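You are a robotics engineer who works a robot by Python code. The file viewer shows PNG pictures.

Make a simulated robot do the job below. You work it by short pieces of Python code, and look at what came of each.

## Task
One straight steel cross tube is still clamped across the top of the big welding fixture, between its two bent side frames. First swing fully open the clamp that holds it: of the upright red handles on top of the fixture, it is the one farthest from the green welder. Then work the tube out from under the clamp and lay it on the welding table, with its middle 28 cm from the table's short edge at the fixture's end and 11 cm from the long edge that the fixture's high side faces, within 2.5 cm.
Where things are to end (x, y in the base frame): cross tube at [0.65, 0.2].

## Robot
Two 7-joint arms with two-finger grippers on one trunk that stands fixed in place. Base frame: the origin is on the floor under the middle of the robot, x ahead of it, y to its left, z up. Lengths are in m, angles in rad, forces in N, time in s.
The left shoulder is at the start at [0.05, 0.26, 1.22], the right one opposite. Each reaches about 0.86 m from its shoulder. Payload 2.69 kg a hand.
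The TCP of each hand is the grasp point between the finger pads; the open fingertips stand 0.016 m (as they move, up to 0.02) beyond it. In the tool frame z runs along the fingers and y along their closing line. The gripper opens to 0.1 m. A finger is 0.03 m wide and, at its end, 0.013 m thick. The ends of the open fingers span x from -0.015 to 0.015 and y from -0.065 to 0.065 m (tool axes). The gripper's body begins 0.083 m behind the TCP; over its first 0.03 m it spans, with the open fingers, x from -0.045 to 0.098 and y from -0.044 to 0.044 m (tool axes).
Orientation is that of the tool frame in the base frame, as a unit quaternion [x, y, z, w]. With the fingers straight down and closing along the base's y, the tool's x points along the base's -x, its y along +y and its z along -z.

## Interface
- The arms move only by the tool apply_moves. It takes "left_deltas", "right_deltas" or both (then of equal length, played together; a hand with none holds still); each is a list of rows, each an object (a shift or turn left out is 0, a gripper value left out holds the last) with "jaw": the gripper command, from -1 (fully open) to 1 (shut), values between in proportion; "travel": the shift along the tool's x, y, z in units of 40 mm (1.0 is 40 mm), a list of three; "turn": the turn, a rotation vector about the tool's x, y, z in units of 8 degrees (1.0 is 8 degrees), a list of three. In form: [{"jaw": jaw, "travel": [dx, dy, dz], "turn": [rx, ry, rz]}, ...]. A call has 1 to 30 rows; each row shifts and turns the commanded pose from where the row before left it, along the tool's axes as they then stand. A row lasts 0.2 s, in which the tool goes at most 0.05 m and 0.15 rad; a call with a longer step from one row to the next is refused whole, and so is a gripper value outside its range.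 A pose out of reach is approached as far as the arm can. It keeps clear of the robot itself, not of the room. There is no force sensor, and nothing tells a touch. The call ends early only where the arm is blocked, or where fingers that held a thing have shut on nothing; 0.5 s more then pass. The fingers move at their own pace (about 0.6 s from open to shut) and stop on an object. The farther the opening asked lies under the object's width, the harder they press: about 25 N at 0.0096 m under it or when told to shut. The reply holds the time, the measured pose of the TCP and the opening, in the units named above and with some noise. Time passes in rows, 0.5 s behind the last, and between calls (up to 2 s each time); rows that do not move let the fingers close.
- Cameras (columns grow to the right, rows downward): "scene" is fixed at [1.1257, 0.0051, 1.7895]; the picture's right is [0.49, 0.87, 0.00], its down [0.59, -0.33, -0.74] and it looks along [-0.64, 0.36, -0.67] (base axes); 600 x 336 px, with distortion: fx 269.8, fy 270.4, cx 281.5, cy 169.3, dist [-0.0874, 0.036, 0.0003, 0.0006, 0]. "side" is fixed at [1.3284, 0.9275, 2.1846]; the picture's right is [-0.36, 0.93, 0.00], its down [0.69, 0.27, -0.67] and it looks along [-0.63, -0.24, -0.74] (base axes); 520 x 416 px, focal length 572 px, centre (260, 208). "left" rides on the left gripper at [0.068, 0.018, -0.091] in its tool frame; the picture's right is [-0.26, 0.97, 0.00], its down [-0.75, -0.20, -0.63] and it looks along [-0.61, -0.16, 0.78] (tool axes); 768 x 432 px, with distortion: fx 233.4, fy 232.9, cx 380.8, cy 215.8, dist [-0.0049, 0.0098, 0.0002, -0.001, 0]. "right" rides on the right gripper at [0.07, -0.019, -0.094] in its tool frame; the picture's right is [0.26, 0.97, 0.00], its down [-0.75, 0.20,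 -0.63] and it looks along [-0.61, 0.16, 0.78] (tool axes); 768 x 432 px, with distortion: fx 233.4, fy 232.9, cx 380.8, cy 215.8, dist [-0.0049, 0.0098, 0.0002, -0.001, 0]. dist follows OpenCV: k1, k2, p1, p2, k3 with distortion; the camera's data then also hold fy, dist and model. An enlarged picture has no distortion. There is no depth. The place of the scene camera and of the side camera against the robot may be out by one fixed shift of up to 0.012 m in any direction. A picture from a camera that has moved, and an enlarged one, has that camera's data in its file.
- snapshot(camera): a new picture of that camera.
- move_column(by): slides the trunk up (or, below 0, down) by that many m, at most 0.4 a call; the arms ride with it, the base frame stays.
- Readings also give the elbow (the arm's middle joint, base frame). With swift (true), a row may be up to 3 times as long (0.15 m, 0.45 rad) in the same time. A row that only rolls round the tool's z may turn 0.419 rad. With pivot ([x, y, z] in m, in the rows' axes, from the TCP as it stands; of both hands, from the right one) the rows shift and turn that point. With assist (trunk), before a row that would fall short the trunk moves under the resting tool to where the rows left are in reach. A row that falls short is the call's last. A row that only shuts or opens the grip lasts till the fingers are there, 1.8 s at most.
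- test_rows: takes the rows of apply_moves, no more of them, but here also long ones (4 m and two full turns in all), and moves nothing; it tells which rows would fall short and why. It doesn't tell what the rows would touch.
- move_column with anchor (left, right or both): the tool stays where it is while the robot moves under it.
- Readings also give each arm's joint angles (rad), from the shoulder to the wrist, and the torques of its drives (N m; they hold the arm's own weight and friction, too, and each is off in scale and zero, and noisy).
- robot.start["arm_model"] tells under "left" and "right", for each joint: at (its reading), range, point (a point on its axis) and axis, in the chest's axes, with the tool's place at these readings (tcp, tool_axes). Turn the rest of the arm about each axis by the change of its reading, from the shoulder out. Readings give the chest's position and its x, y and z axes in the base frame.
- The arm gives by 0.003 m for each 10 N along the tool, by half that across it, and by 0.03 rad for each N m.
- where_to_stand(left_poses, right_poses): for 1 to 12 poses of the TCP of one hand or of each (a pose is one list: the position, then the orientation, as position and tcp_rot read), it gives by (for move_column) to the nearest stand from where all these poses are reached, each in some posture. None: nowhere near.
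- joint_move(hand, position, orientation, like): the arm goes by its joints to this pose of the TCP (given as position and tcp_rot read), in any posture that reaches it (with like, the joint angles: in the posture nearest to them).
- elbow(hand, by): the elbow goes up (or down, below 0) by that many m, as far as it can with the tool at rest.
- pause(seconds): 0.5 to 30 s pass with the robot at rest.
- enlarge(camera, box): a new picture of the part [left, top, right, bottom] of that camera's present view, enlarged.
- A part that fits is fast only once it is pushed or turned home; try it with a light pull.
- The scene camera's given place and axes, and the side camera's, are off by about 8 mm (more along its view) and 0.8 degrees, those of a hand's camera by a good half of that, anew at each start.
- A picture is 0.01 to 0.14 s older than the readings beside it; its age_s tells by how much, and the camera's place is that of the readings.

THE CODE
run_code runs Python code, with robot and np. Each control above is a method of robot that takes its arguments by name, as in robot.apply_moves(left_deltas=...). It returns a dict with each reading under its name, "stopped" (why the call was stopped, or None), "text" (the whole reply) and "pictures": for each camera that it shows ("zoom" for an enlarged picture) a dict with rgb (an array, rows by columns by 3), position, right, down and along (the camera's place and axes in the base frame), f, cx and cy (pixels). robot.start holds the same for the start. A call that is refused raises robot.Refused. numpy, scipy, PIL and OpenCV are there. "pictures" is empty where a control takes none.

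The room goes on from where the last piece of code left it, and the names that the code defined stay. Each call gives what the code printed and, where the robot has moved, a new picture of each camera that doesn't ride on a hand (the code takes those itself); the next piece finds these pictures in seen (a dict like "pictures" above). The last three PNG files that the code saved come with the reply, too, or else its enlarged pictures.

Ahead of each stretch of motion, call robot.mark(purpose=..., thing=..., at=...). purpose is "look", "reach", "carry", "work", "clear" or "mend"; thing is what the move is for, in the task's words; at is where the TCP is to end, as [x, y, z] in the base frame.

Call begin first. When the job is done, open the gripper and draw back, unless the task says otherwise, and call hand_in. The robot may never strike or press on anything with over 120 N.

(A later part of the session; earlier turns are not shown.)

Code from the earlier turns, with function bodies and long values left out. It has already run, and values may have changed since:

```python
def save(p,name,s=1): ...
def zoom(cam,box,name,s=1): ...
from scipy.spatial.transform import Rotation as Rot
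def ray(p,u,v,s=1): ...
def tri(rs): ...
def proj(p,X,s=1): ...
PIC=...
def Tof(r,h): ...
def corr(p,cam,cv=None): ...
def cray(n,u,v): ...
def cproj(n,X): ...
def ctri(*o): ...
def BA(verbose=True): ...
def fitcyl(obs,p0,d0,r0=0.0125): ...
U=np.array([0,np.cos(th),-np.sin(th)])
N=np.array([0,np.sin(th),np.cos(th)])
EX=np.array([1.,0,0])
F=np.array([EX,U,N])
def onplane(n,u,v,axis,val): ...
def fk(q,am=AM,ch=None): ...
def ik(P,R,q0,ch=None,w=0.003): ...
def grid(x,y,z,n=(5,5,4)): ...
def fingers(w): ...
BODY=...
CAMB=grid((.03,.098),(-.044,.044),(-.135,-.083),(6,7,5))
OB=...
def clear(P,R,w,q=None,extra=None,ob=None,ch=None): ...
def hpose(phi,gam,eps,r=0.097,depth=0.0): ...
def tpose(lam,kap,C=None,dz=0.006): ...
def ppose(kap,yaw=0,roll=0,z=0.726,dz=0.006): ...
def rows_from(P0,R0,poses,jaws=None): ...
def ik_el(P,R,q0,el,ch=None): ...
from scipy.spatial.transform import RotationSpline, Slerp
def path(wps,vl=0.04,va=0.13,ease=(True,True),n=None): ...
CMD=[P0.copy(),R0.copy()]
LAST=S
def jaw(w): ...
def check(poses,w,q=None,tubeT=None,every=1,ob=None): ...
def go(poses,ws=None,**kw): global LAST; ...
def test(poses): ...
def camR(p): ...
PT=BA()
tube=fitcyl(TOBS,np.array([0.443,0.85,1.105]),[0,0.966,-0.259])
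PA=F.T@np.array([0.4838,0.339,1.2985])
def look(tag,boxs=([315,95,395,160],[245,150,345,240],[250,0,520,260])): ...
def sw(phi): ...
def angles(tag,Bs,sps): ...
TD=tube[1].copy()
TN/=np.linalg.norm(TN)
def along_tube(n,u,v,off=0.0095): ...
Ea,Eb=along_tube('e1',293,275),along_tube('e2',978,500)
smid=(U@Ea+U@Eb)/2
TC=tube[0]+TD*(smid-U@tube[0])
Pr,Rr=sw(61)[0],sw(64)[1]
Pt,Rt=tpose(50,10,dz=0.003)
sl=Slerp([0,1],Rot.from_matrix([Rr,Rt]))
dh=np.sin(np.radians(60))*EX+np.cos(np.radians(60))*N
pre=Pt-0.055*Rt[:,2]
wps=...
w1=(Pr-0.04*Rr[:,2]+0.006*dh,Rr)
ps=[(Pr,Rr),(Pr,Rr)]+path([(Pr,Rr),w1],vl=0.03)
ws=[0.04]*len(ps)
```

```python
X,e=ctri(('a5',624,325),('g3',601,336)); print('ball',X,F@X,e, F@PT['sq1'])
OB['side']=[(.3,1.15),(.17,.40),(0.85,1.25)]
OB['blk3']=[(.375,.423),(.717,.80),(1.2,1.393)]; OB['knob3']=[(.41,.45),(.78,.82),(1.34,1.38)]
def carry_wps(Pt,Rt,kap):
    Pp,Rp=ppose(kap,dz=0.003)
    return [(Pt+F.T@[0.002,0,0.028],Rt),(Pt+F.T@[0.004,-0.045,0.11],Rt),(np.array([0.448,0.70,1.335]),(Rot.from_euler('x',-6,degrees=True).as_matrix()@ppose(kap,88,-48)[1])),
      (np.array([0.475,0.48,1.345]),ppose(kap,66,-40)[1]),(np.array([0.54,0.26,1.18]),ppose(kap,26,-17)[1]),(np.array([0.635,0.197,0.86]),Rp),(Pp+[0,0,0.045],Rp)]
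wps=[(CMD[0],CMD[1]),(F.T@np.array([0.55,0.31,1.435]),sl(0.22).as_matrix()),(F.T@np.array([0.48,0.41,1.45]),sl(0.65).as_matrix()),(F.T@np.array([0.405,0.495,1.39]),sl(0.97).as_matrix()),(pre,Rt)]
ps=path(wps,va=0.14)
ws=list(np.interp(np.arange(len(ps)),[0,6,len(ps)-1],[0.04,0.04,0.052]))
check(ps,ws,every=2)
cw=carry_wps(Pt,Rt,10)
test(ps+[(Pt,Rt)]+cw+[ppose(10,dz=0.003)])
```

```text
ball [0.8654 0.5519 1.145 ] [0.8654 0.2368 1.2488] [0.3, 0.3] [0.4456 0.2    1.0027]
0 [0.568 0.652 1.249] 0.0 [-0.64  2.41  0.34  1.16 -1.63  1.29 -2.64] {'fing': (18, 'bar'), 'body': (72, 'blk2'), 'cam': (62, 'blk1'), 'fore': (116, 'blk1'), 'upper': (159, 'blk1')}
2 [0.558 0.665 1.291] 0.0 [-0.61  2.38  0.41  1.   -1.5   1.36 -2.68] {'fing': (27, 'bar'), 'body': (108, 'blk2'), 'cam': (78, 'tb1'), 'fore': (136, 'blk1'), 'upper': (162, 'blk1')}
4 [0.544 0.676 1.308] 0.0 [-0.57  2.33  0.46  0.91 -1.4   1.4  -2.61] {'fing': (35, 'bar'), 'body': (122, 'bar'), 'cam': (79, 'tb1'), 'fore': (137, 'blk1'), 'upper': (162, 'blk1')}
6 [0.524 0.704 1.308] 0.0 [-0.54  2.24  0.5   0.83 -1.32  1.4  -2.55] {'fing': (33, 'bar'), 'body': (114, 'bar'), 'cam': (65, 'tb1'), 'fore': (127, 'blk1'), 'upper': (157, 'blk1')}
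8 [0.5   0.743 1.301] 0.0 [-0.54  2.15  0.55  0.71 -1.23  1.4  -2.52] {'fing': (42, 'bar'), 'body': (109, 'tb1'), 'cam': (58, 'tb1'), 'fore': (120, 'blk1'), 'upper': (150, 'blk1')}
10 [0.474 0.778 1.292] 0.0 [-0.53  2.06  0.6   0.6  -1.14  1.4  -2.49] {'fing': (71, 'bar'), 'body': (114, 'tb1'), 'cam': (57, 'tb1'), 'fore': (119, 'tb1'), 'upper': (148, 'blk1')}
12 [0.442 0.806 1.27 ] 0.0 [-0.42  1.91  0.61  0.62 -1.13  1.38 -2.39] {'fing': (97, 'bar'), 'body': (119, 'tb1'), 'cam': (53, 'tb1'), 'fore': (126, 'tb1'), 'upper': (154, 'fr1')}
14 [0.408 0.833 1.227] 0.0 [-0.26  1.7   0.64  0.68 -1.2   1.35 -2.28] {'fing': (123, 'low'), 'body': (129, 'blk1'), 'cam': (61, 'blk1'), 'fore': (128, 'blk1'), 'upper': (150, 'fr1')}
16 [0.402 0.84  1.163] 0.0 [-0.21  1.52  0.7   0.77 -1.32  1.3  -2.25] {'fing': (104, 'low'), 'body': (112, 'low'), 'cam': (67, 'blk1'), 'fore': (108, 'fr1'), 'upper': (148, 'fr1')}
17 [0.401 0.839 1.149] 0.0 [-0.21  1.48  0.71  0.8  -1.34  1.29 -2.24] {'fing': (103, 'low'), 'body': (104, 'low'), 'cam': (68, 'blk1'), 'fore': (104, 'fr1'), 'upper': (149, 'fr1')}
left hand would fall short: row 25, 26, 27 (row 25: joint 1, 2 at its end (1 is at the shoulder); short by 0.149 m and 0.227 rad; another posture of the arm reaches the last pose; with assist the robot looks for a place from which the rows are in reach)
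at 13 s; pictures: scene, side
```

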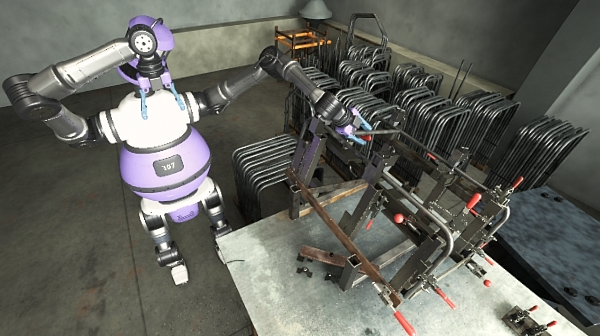

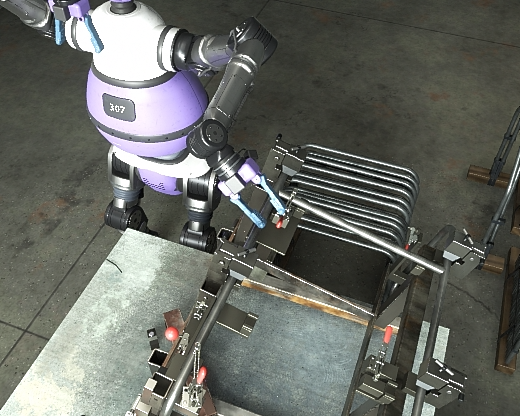

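```python
def ttest(poses): 
    return robot.test_rows(left_deltas=rows_from(CMD[0],CMD[1],poses))['text'][:130]
def reach_wps(Pt,Rt):
    sl=Slerp([0,1],Rot.from_matrix([CMD[1],Rt])); pre=Pt-0.055*Rt[:,2]
    return [(CMD[0],CMD[1]),(F.T@np.array([0.55,0.31,1.435]),sl(0.22).as_matrix()),(F.T@np.array([0.48,0.41,1.455]),sl(0.65).as_matrix()),(F.T@np.array([0.405,0.50,1.39]),sl(0.97).as_matrix()),(pre,Rt)]
def carry_wps(Pt,Rt,kap,r3=-50,r4=-40,y3=0.72):
    Pp,Rp=ppose(kap,dz=0.003)
    return [(Pt+F.T@[0.002,0,0.028],Rt),(Pt+F.T@[0.004,-0.035,0.115],Rt),(np.array([0.445,y3,1.335]),(Rot.from_euler('x',-6,degrees=True).as_matrix()@ppose(kap,88,r3)[1])),
      (np.array([0.475,0.48,1.345]),ppose(kap,66,r4)[1]),(np.array([0.54,0.26,1.18]),ppose(kap,26,r4*0.45)[1]),(np.array([0.635,0.197,0.86]),Rp),(Pp+[0,0,0.045],Rp)]
for lam,kap in [(50,10),(55,10),(60,10)]:
    Pt_,Rt_=tpose(lam,kap,dz=0.003); ps_=path(reach_wps(Pt_,Rt_),va=0.14)
    for r3,r4 in [(-lam,-40),(-62,-52),(-70,-60)]:
        print(lam,kap,r3,r4,ttest(ps_+[(Pt_,Rt_)]+carry_wps(Pt_,Rt_,kap,r3,r4)+[ppose(kap,dz=0.003)]))
```

```text
50 10 -50 -40 left hand would fall short: row 25, 26, 27 (row 25: joint 1, 2 at its end (1 is at the shoulder); short by 0.147 m and 0.244 rad; 
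50 10 -62 -52 left hand would fall short: row 25, 26, 27 (row 25: joint 1, 2 at its end (1 is at the shoulder); short by 0.141 m and 0.244 rad; 
50 10 -70 -60 left hand would fall short: row 25, 26, 27 (row 25: joint 1, 2 at its end (1 is at the shoulder); short by 0.137 m and 0.262 rad; 
55 10 -55 -40 every row is in reach
55 10 -62 -52 every row is in reach
55 10 -70 -60 every row is in reach
60 10 -60 -40 left hand would fall short: row 26, 27, 28 (row 26: joint 1, 2 at its end (1 is at the shoulder); short by 0.146 m and 0.244 rad; 
60 10 -62 -52 left hand would fall short: row 26, 27, 28 (row 26: joint 1, 2 at its end (1 is at the shoulder); short by 0.14 m and 0.244 rad; a
60 10 -70 -60 left hand would fall short: row 26, 27, 28 (row 26: joint 1, 2 at its end (1 is at the shoulder); short by 0.135 m and 0.262 rad;
at 13 s; pictures: scene, side
```

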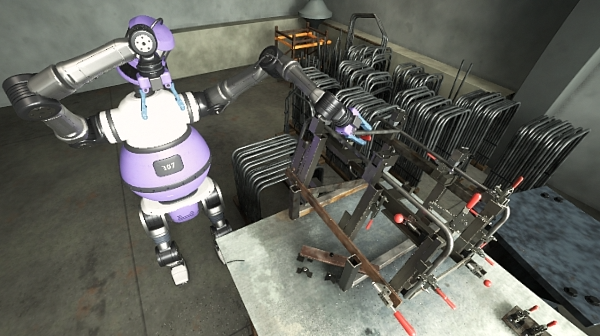

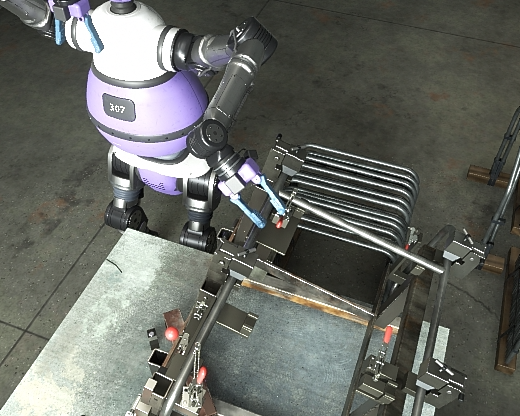

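```python
Pt,Rt=tpose(55,10,dz=0.003); ps=path(reach_wps(Pt,Rt),va=0.14)
ws=list(np.interp(np.arange(len(ps)),[0,6,len(ps)-1],[0.04,0.04,0.052]))
q=np.array(LAST['left_joint angles']); mn=999
for (P,R),w in zip(ps,ws):
    q,e=ik(P,R,q); mn=min(mn,min(v[0] for v in clear(P,R,w,q).values()))
print(mn); assert mn>12
robot.mark(purpose='reach',thing='cross tube',at=Pt.tolist())
r=go(ps,ws); S2=r
look('q0',([325,95,425,165],[265,150,455,300],[0,0,768,432]))
```

```text
18
stopped None t 17.0 P [0.3959 0.8374 1.1457] err(x,s,h) mm [-2.4 -0.8  0.2] rot err [ 0.002 -0.001 -0.001] w 0.0525
q [-0.119, 1.356, 0.822, 0.894, -1.511, 1.3, -2.217] tau [4.1, 16.82, 4.64, 3.14, 0.66, -0.61, 0.02] elbow [0.0545, 0.5841, 1.1615] chest [0.001, 0.0002, 1.2208]
at 17 s; pictures: scene, side, q0L.png, q0S.png, q0D.png
```

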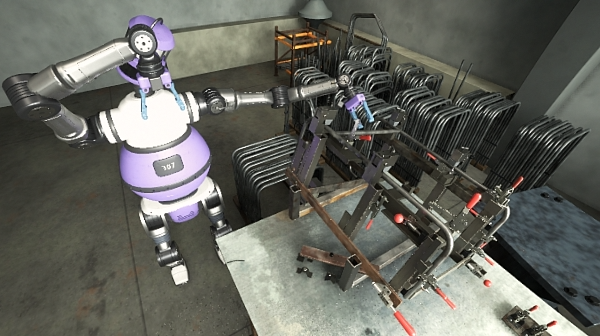

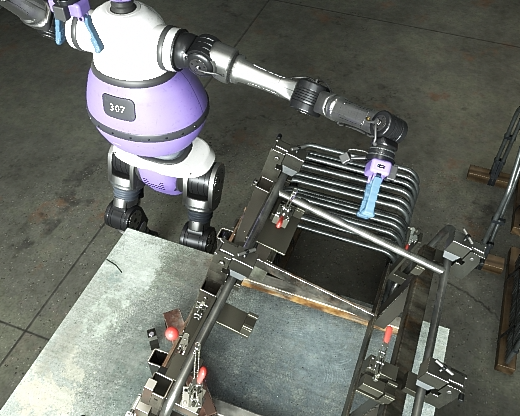

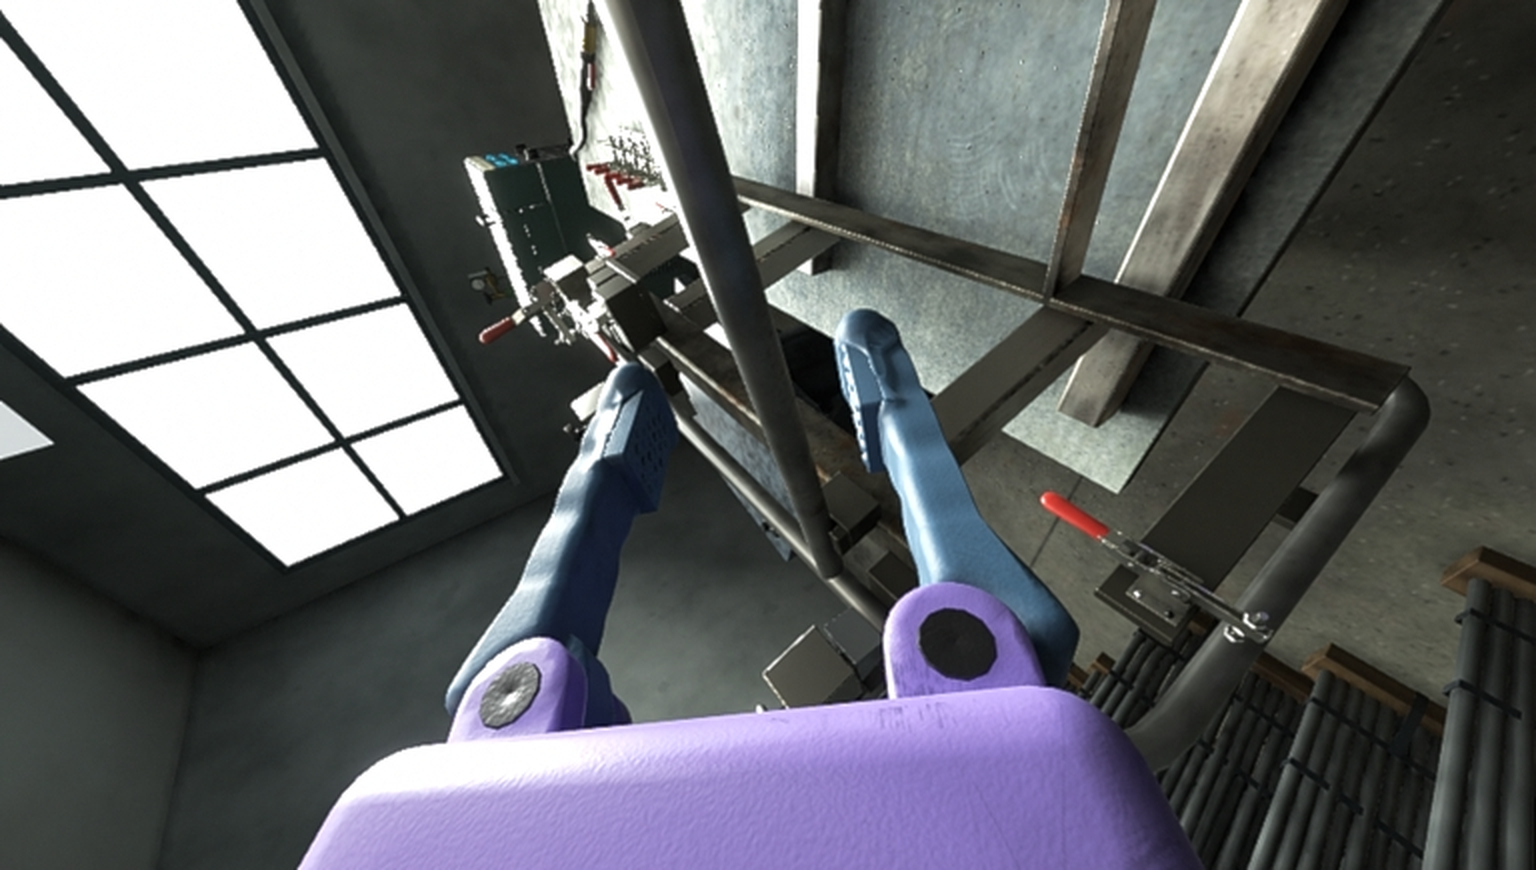

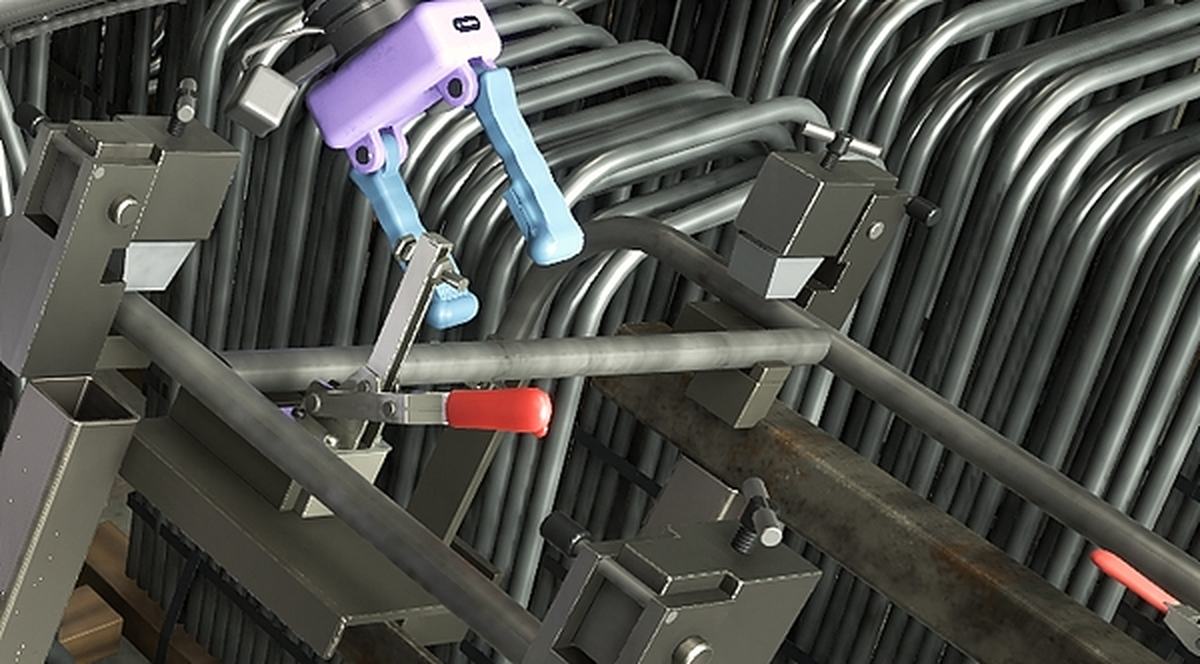

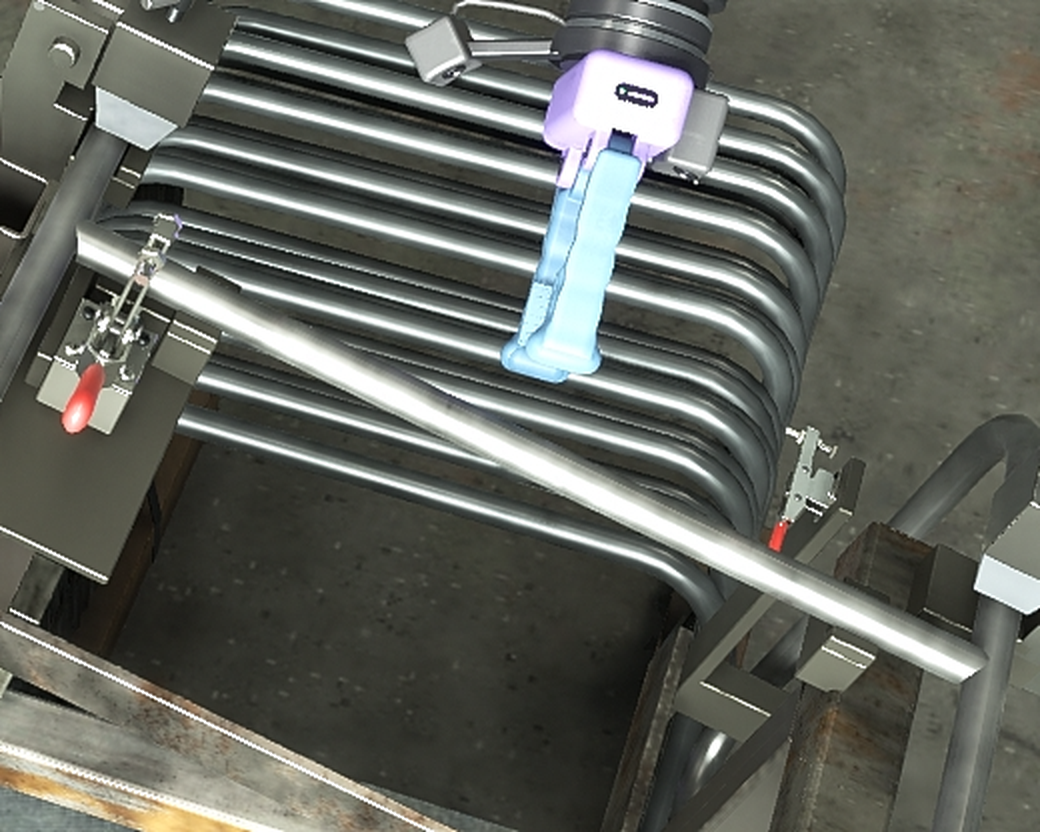

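```python
new=[('q0L',600,15),('q0L',679,200),('q0L',735,355),('q0L',793,505),('q0L',686,20),('q0L',736,190),('q0L',781,345),('q0L',820,480)]
for o in new:
    oo,d=cray(*o); m=np.cross(d,tube[1]); m/=np.linalg.norm(m); print(o,round((oo-tube[0])@m*1000,1))
P,R=Tof(S2,'left')
print(cproj('q0S',P+R@[0.0113,0.0322,-0.0724]),cproj('q0S',P+R@[0.0113,-0.0322,-0.0724]), PIC['q0S'][0]['f']*2/1.25/1000,'px/mm')
print(cproj('q0D',P+R@[0,-0.0315,0.013]),cproj('q0D',TC),PIC['q0D'][0]['f']*2/1.38/1000)
for r3,r4 in [(-55,-40),(-62,-52)]:
    print(ttest([(Pt,Rt)]+carry_wps(Pt,Rt,10,r3,r4)+[ppose(10,dz=0.003)]))
```

```text
('q0L', 600, 15) 10.6
('q0L', 679, 200) 9.0
('q0L', 735, 355) 10.4
('q0L', 793, 505) 11.1
('q0L', 686, 20) -7.6
('q0L', 736, 190) -7.7
('q0L', 781, 345) -7.6
('q0L', 820, 480) -7.4
[362.2767 152.4751] [456.0354  84.705 ] 1.99152 px/mm
[562.5266 344.4236] [522.8197 452.7241] 2.266666666666667
every row is in reach
every row is in reach
at 17 s; pictures: scene, side
```

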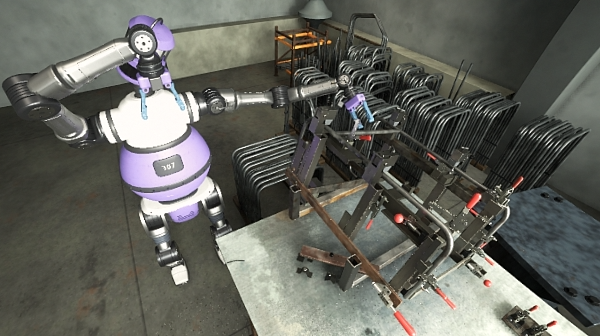

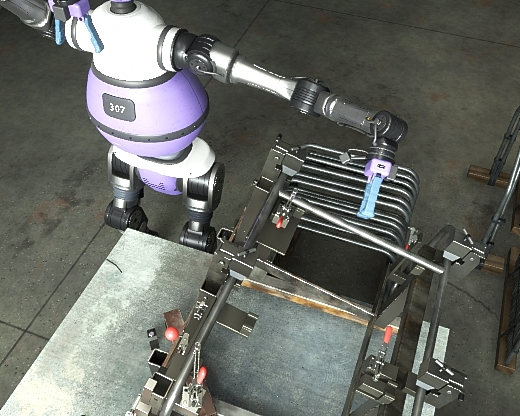

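```python
Pt=Pt-0.0014*Rt[:,1]
ps=path([(CMD[0],CMD[1]),(Pt,Rt)],vl=0.025)
ws=list(np.linspace(0.052,0.04,len(ps)))
ps+=[(Pt,Rt)]; ws+=[0.0]
robot.mark(purpose='reach',thing='cross tube',at=Pt.tolist())
r=go(ps,ws); S3=r
look('q1',([345,105,405,150],[325,185,415,255],[250,60,520,280]))
```

```text
stopped None t 19.7 P [0.4437 0.8389 1.1146] err(x,s,h) mm [ 0.2 -0.6  0.6] rot err [ 0.001  0.    -0.001] w 0.0126
q [0.218, 1.489, 0.061, 0.759, -1.108, 1.072, -2.314] tau [5.99, 17.8, 6.03, 1.52, 0.66, -0.49, 0.12] elbow [0.0748, 0.5889, 1.1969] chest [0.0003, 0.0005, 1.2204]
at 20 s; pictures: scene, side, q1L.png, q1S.png, q1D.png
```

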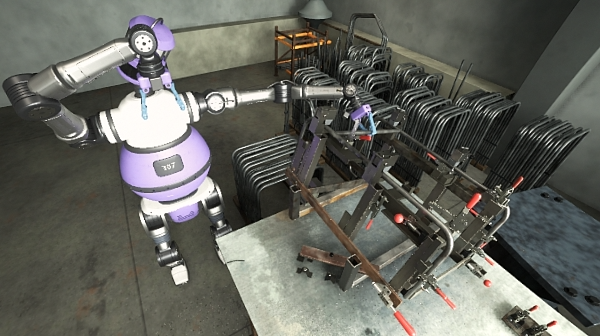

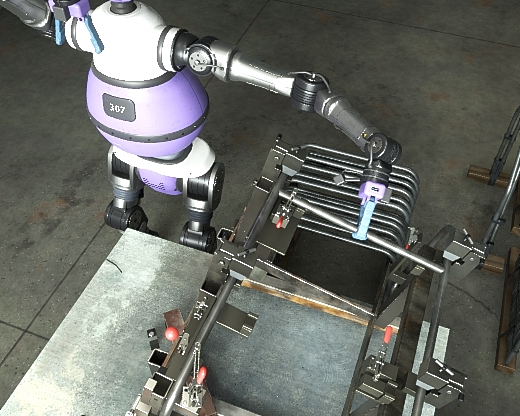

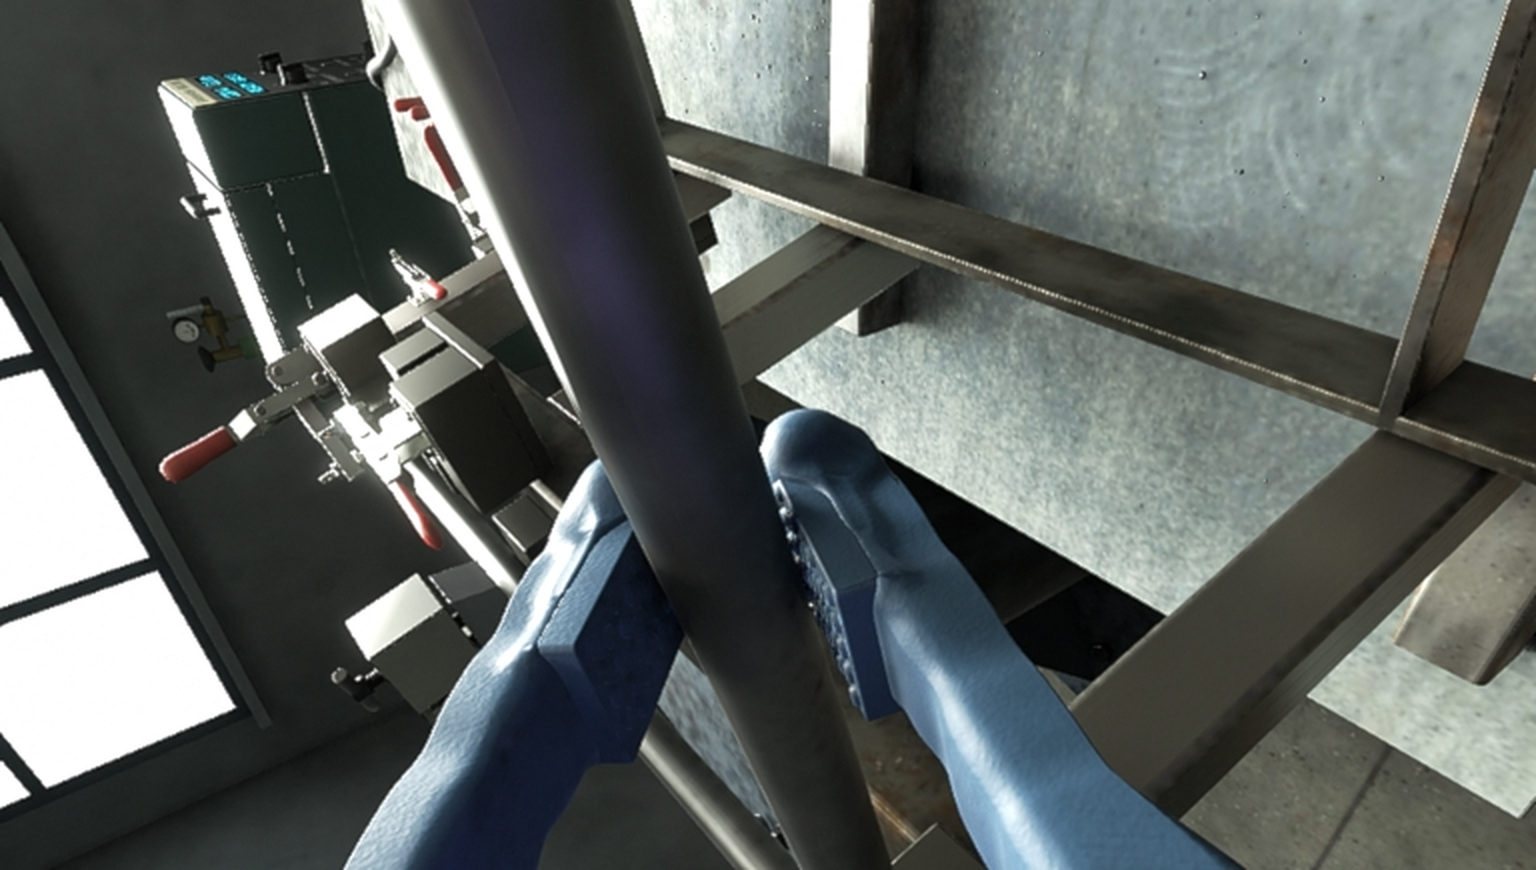

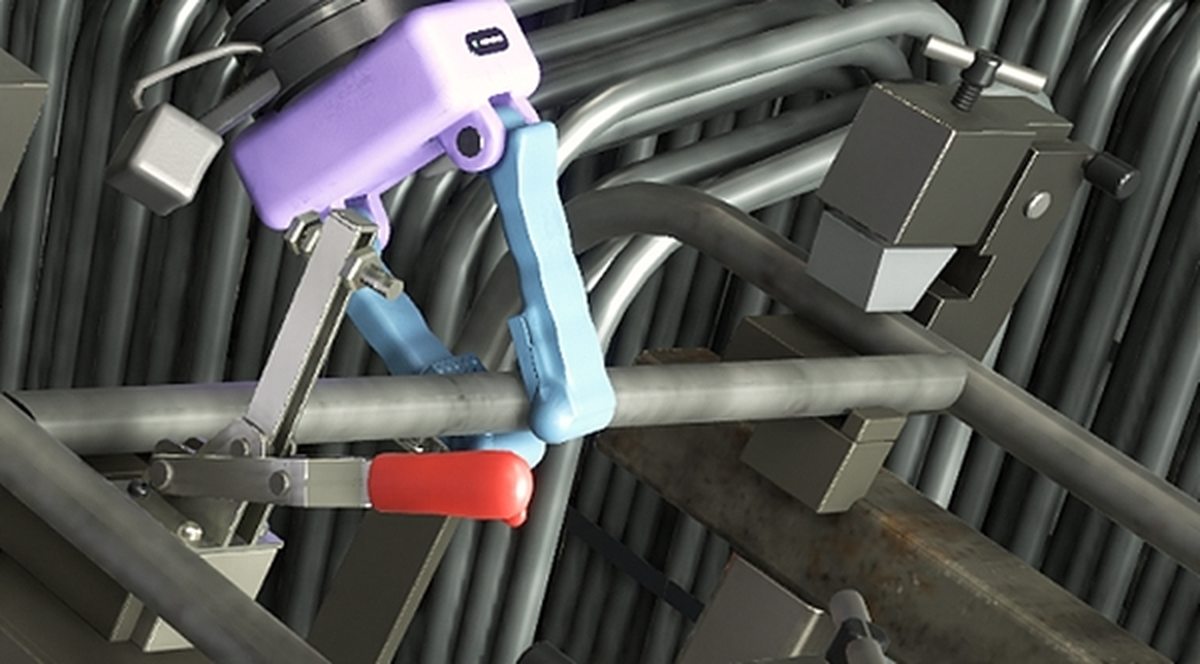

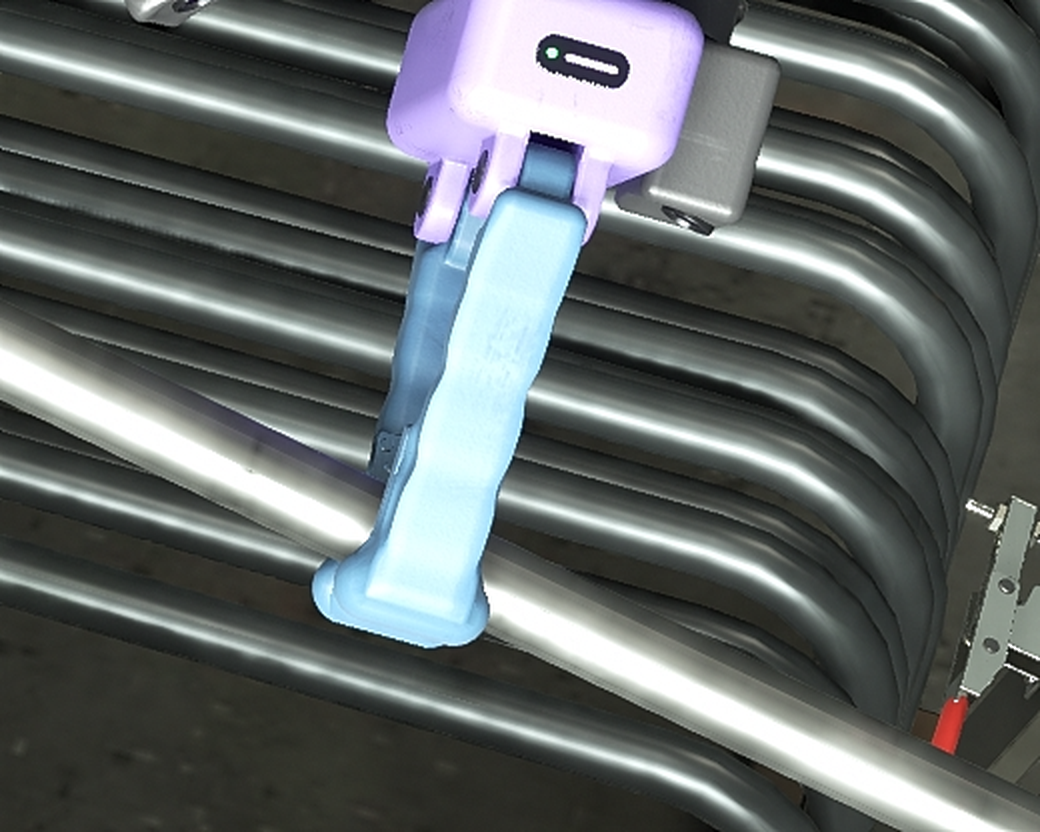

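```python
ps=[(Pt+a*TN,Rt) for a in [0.003,0.007,0.012]]
robot.mark(purpose='work',thing='cross tube',at=ps[-1][0].tolist())
r=go(ps)
look('q2',([325,105,415,160],[265,170,455,300],[250,60,520,280]))
```

```text
stopped None t 20.7 P [0.4429 0.8413 1.1266] err(x,s,h) mm [-0.6 -1.5  0.8] rot err [ 0.004  0.001 -0.   ] w 0.0126
q [0.428, 1.475, -0.059, 0.73, -1.19, 1.121, -2.302] tau [6.34, 16.49, 6.12, 2.43, 0.89, -1.02, 0.07] elbow [0.0808, 0.5872, 1.1997] chest [0.0015, 0.0003, 1.2197]
at 21 s; pictures: scene, side, q2L.png, q2S.png, q2D.png
```

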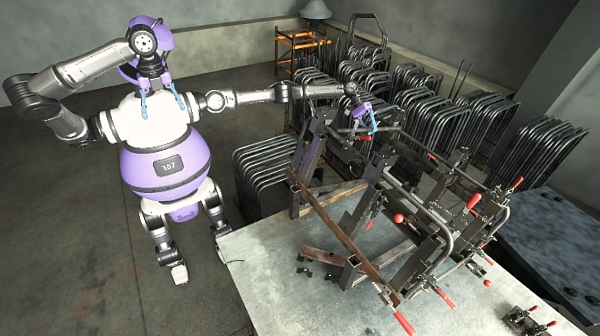

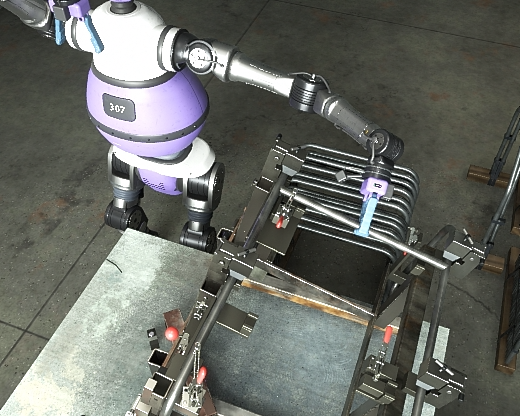

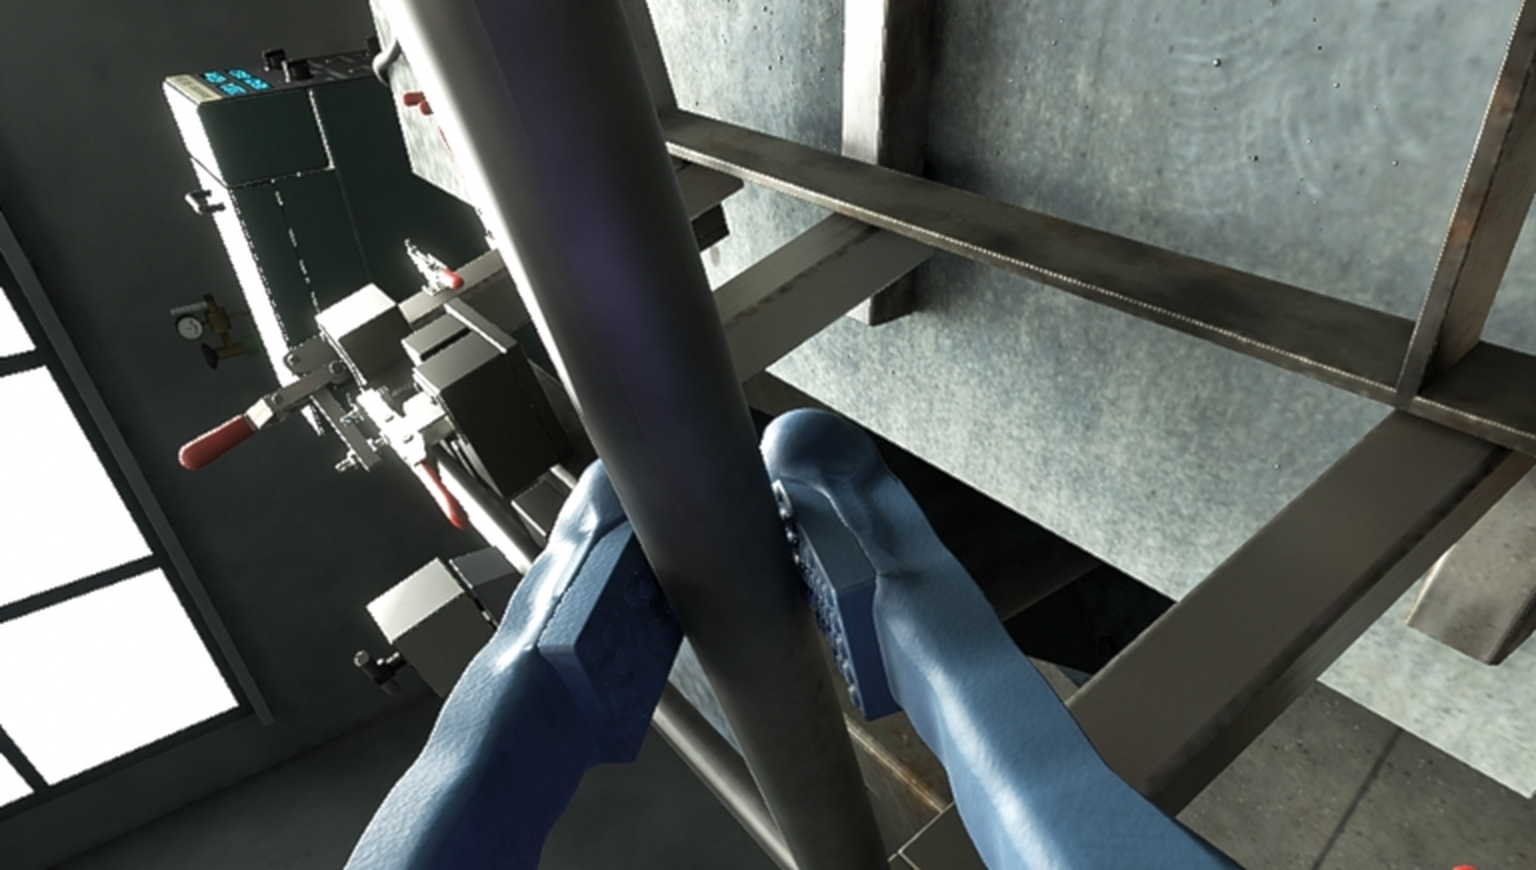

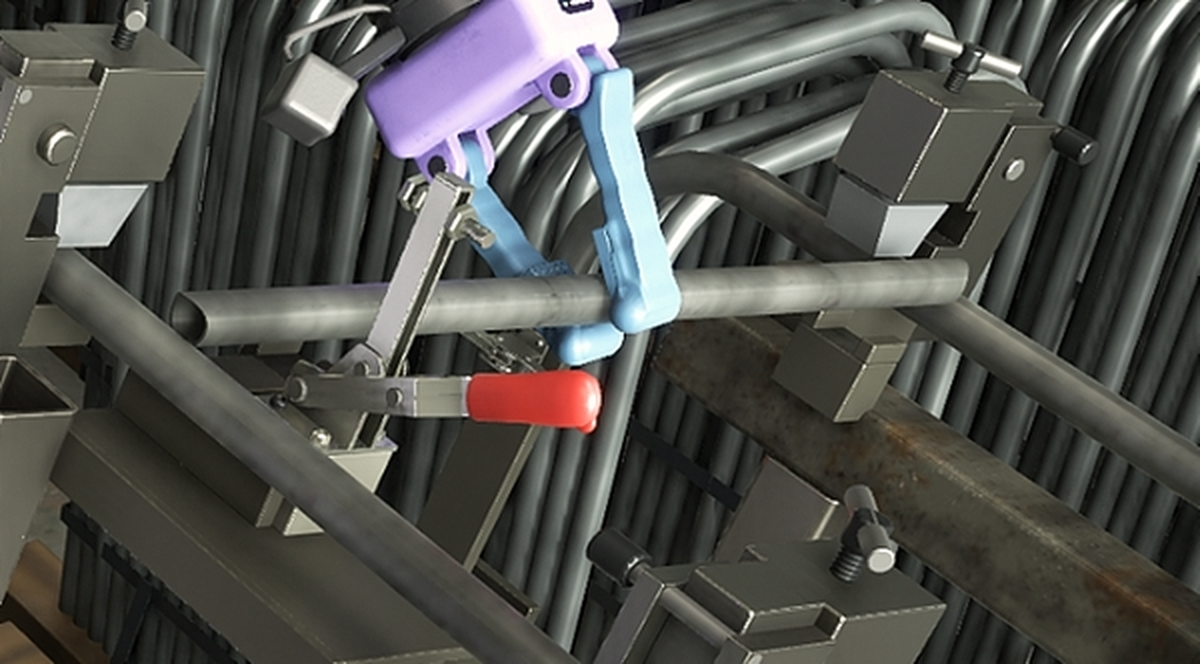

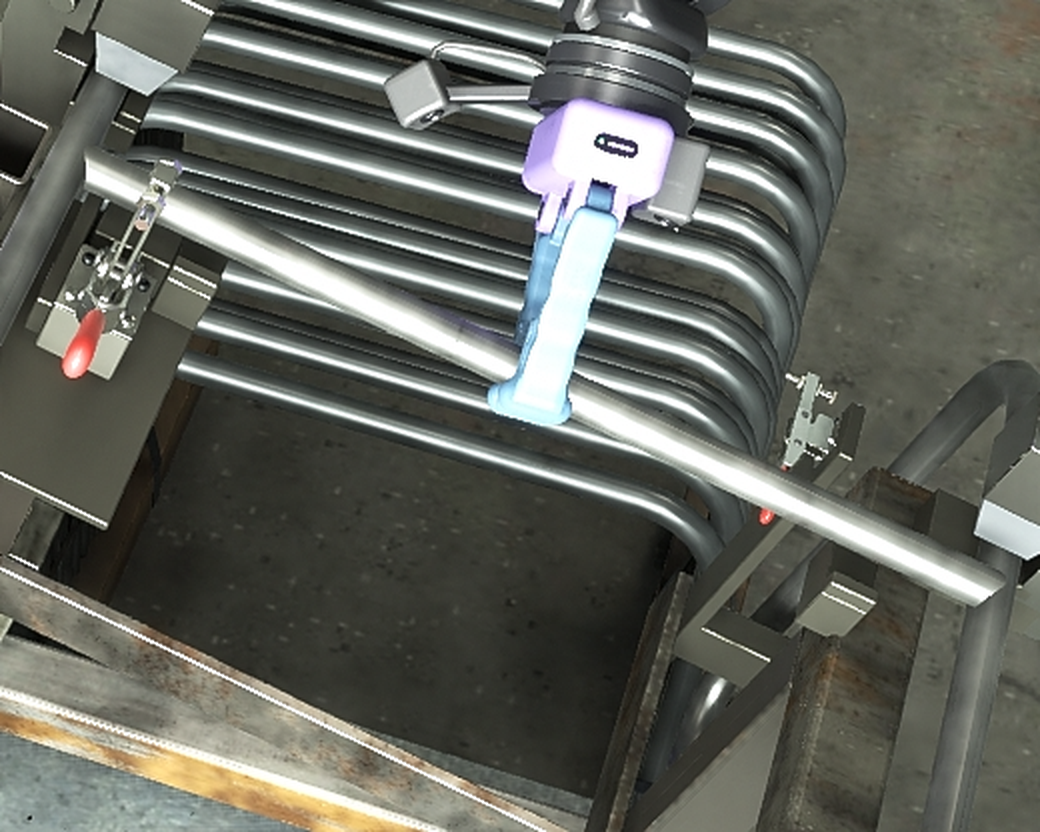

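```python
tubeT=(np.array([TC-0.0014*Rt[:,1]+a*TD for a in np.linspace(-0.21,0.21,43)])-Pt)@Rt
print(tubeT[[0,21,-1]])
cw=carry_wps(Pt,Rt,10,-55,-42)
cw[0]=(Pt+F.T@[0.003,0,0.035],Rt); cw[1]=(Pt+F.T@[0.004,-0.035,0.118],Rt)
psA=path([(CMD[0],CMD[1])]+cw,vl=0.046,va=0.135)
print(len(psA))
ob={k:v for k,v in OB.items()}
check(psA,0.014,tubeT=tubeT)
RH=np.array([[0.305,y,z] for y in(-0.03,0.04,0.10) for z in np.linspace(1.35,1.6,6)])
print('right hand',min(np.linalg.norm((np.vstack([tubeT,BODY,CAMB])@R.T+P)[:,None]-RH[None],axis=2).min() for P,R in psA))
if len(psA)<=30: print(ttest(psA))
```

```text
[[ 0.2068 -0.     -0.0337]
 [-0.     -0.      0.003 ]
 [-0.2068 -0.      0.0397]]
29
0 [0.446 0.847 1.141] 0.0 [ 0.72  1.42 -0.16  0.66 -1.37  1.21 -2.3 ] {'fing': (110, 'low'), 'body': (102, 'low'), 'cam': (58, 'low'), 'fore': (69, 'fr1'), 'upper': (111, 'fr1'), 'tube': (6, 'fr2')}
1 [0.447 0.851 1.172] 0.0 [ 1.1   1.36 -0.26  0.57 -1.61  1.33 -2.3 ] {'fing': (125, 'low'), 'body': (121, 'low'), 'cam': (70, 'blk1'), 'fore': (64, 'fr1'), 'upper': (90, 'fr1'), 'tube': (16, 'blk3')}
2 [0.447 0.844 1.217] 0.0 [ 1.35  1.33 -0.33  0.57 -1.77  1.42 -2.26] {'fing': (139, 'low'), 'body': (133, 'blk1'), 'cam': (64, 'blk1'), 'fore': (70, 'fr1'), 'upper': (82, 'fr1'), 'tube': (18, 'blk3')}
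3 [0.447 0.823 1.257] 0.0 [ 1.39  1.35 -0.34  0.69 -1.8   1.48 -2.14] {'fing': (115, 'bar'), 'body': (118, 'blk1'), 'cam': (54, 'tb1'), 'fore': (80, 'fr1'), 'upper': (87, 'fr1'), 'tube': (39, 'bar')}
4 [0.446 0.793 1.291] 0.0 [ 1.31  1.41 -0.34  0.9  -1.75  1.48 -2.01] {'fing': (88, 'bar'), 'body': (96, 'tb1'), 'cam': (56, 'tb1'), 'fore': (95, 'fr1'), 'upper': (103, 'fr1'), 'tube': (56, 'bar')}
5 [0.445 0.757 1.319] 0.0 [ 1.25  1.47 -0.34  1.09 -1.7   1.47 -1.9 ] {'fing': (72, 'bar'), 'body': (84, 'tb1'), 'cam': (67, 'tb1'), 'fore': (111, 'fr1'), 'upper': (121, 'fr1'), 'tube': (71, 'bar')}
6 [0.445 0.715 1.336] 0.0 [ 1.21  1.53 -0.36  1.28 -1.66  1.44 -1.78] {'fing': (69, 'bar'), 'body': (82, 'tb1'), 'cam': (78, 'tb1'), 'fore': (126, 'fr1'), 'upper': (141, 'fr1'), 'tube': (79, 'tb1')}
7 [0.447 0.67  1.345] 0.0 [ 1.21  1.55 -0.37  1.42 -1.65  1.46 -1.69] {'fing': (70, 'tb1'), 'body': (82, 'tb1'), 'cam': (87, 'tb1'), 'fore': (127, 'blk1'), 'upper': (146, 'fr1'), 'tube': (82, 'bar')}
8 [0.452 0.625 1.35 ] 0.0 [ 1.25  1.49 -0.36  1.52 -1.68  1.55 -1.64] {'fing': (76, 'tb1'), 'body': (92, 'tb1'), 'cam': (103, 'blk1'), 'fore': (117, 'blk1'), 'upper': (129, 'fr1'), 'tube': (82, 'bar')}
9 [0.458 0.58  1.352] 0.0 [ 1.33  1.41 -0.37  1.59 -1.71  1.66 -1.61] {'fing': (88, 'blk1'), 'body': (102, 'tb1'), 'cam': (113, 'blk1'), 'fore': (103, 'blk1'), 'upper': (104, 'fr1'), 'tube': (81, 'bar')}
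10 [0.465 0.535 1.351] 0.0 [ 1.39  1.32 -0.41  1.63 -1.72  1.76 -1.59] {'fing': (99, 'blk1'), 'body': (114, 'blk1'), 'cam': (132, 'blk1'), 'fore': (85, 'fr1'), 'upper': (78, 'fr1'), 'tube': (80, 'bar')}
11 [0.473 0.49  1.346] 0.0 [ 1.45  1.23 -0.45  1.67 -1.72  1.83 -1.58] {'fing': (120, 'blk1'), 'body': (126, 'blk1'), 'cam': (155, 'blk1'), 'fore': (66, 'fr1'), 'upper': (56, 'fr1'), 'tube': (82, 'bar')}
12 [0.482 0.447 1.337] 0.0 [ 1.48  1.14 -0.49  1.7  -1.7   1.88 -1.58] {'fing': (143, 'blk1'), 'body': (143, 'blk1'), 'cam': (177, 'blk1'), 'fore': (52, 'fr1'), 'upper': (42, 'fr1'), 'tube': (102, 'bar')}
13 [0.491 0.405 1.32 ] 0.0 [ 1.48  1.07 -0.53  1.73 -1.69  1.91 -1.59] {'fing': (152, 'side'), 'body': (161, 'blk1'), 'cam': (198, 'blk1'), 'fore': (45, 'fr1'), 'upper': (35, 'fr1'), 'tube': (67, 'blk2')}
14 [0.5   0.366 1.298] 0.0 [ 1.46  1.   -0.57  1.74 -1.68  1.91 -1.62] {'fing': (157, 'side'), 'body': (184, 'blk1'), 'cam': (203, 'side'), 'fore': (29, 'low'), 'upper': (19, 'low'), 'tube': (69, 'blk2')}
15 [0.51  0.33  1.272] 0.0 [ 1.44  0.93 -0.62  1.75 -1.68  1.91 -1.66] {'fing': (169, 'side'), 'body': (184, 'side'), 'cam': (203, 'side'), 'fore': (14, 'low'), 'upper': (4, 'low'), 'tube': (101, 'side')}
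16 [0.52  0.297 1.242] 0.0 [ 1.41  0.86 -0.68  1.75 -1.69  1.9  -1.71] {'fing': (177, 'side'), 'body': (180, 'side'), 'cam': (204, 'side'), 'fore': (-4, 'side'), 'upper': (-14, 'side'), 'tube': (94, 'side')}
17 [0.532 0.271 1.207] 0.0 [ 1.38  0.8  -0.74  1.73 -1.72  1.88 -1.79] {'fing': (180, 'side'), 'body': (178, 'side'), 'cam': (204, 'side'), 'fore': (-22, 'side'), 'upper': (-32, 'side'), 'tube': (110, 'side')}
18 [0.544 0.256 1.166] 0.0 [ 1.33  0.77 -0.8   1.7  -1.76  1.84 -1.89] {'fing': (179, 'side'), 'body': (174, 'side'), 'cam': (199, 'side'), 'fore': (-34, 'side'), 'upper': (-44, 'side'), 'tube': (130, 'side')}
19 [0.558 0.246 1.124] 0.0 [ 1.29  0.73 -0.86  1.67 -1.82  1.8  -1.99] {'fing': (180, 'side'), 'body': (174, 'side'), 'cam': (197, 'side'), 'fore': (-32, 'side'), 'upper': (-42, 'side'), 'tube': (145, 'side')}
20 [0.572 0.236 1.081] 0.0 [ 1.25  0.69 -0.93  1.61 -1.88  1.75 -2.1 ] {'fing': (181, 'side'), 'body': (177, 'side'), 'cam': (195, 'side'), 'fore': (-25, 'side'), 'upper': (-35, 'side'), 'tube': (160, 'side')}
21 [0.585 0.228 1.039] 0.0 [ 1.22  0.64 -0.99  1.55 -1.94  1.7  -2.2 ] {'fing': (182, 'side'), 'body': (179, 'side'), 'cam': (193, 'side'), 'fore': (-15, 'side'), 'upper': (-25, 'side'), 'tube': (172, 'side')}
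22 [0.599 0.219 0.996] 0.0 [ 1.19  0.59 -1.06  1.47 -2.    1.64 -2.29] {'fing': (182, 'side'), 'body': (181, 'side'), 'cam': (191, 'side'), 'fore': (-4, 'side'), 'upper': (-14, 'side'), 'tube': (183, 'side')}
23 [0.611 0.212 0.953] 0.0 [ 1.17  0.54 -1.11  1.37 -2.06  1.57 -2.37] {'fing': (182, 'side'), 'body': (181, 'side'), 'cam': (188, 'side'), 'fore': (8, 'side'), 'upper': (-1, 'side'), 'tube': (190, 'side')}
24 [0.623 0.204 0.91 ] 0.0 [ 1.13  0.48 -1.16  1.26 -2.1   1.49 -2.44] {'fing': (179, 'side'), 'body': (179, 'side'), 'cam': (182, 'side'), 'fore': (22, 'side'), 'upper': (12, 'side'), 'tube': (193, 'side')}
25 [0.634 0.198 0.866] 0.0 [ 1.1   0.41 -1.19  1.13 -2.14  1.4  -2.49] {'fing': (174, 'side'), 'body': (174, 'side'), 'cam': (177, 'side'), 'fore': (39, 'side'), 'upper': (29, 'side'), 'tube': (192, 'side')}
26 [0.643 0.195 0.821] 0.0 [ 1.06  0.34 -1.21  0.98 -2.16  1.3  -2.54] {'fing': (166, 'side'), 'body': (166, 'side'), 'cam': (168, 'side'), 'fore': (56, 'side'), 'upper': (46, 'side'), 'tube': (183, 'side')}
27 [0.648 0.196 0.79 ] 0.0 [ 1.04  0.29 -1.21  0.85 -2.17  1.22 -2.6 ] {'fing': (157, 'side'), 'body': (157, 'side'), 'cam': (159, 'side'), 'fore': (71, 'side'), 'upper': (61, 'side'), 'tube': (178, 'side')}
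28 [0.65  0.196 0.774] 0.0 [ 1.03  0.25 -1.22  0.77 -2.17  1.18 -2.63] {'fing': (152, 'side'), 'body': (152, 'side'), 'cam': (155, 'side'), 'fore': (80, 'side'), 'upper': (70, 'side'), 'tube': (178, 'side')}
right hand 0.13189094685885433
every row is in reach
at 21 s; pictures: scene, side
```

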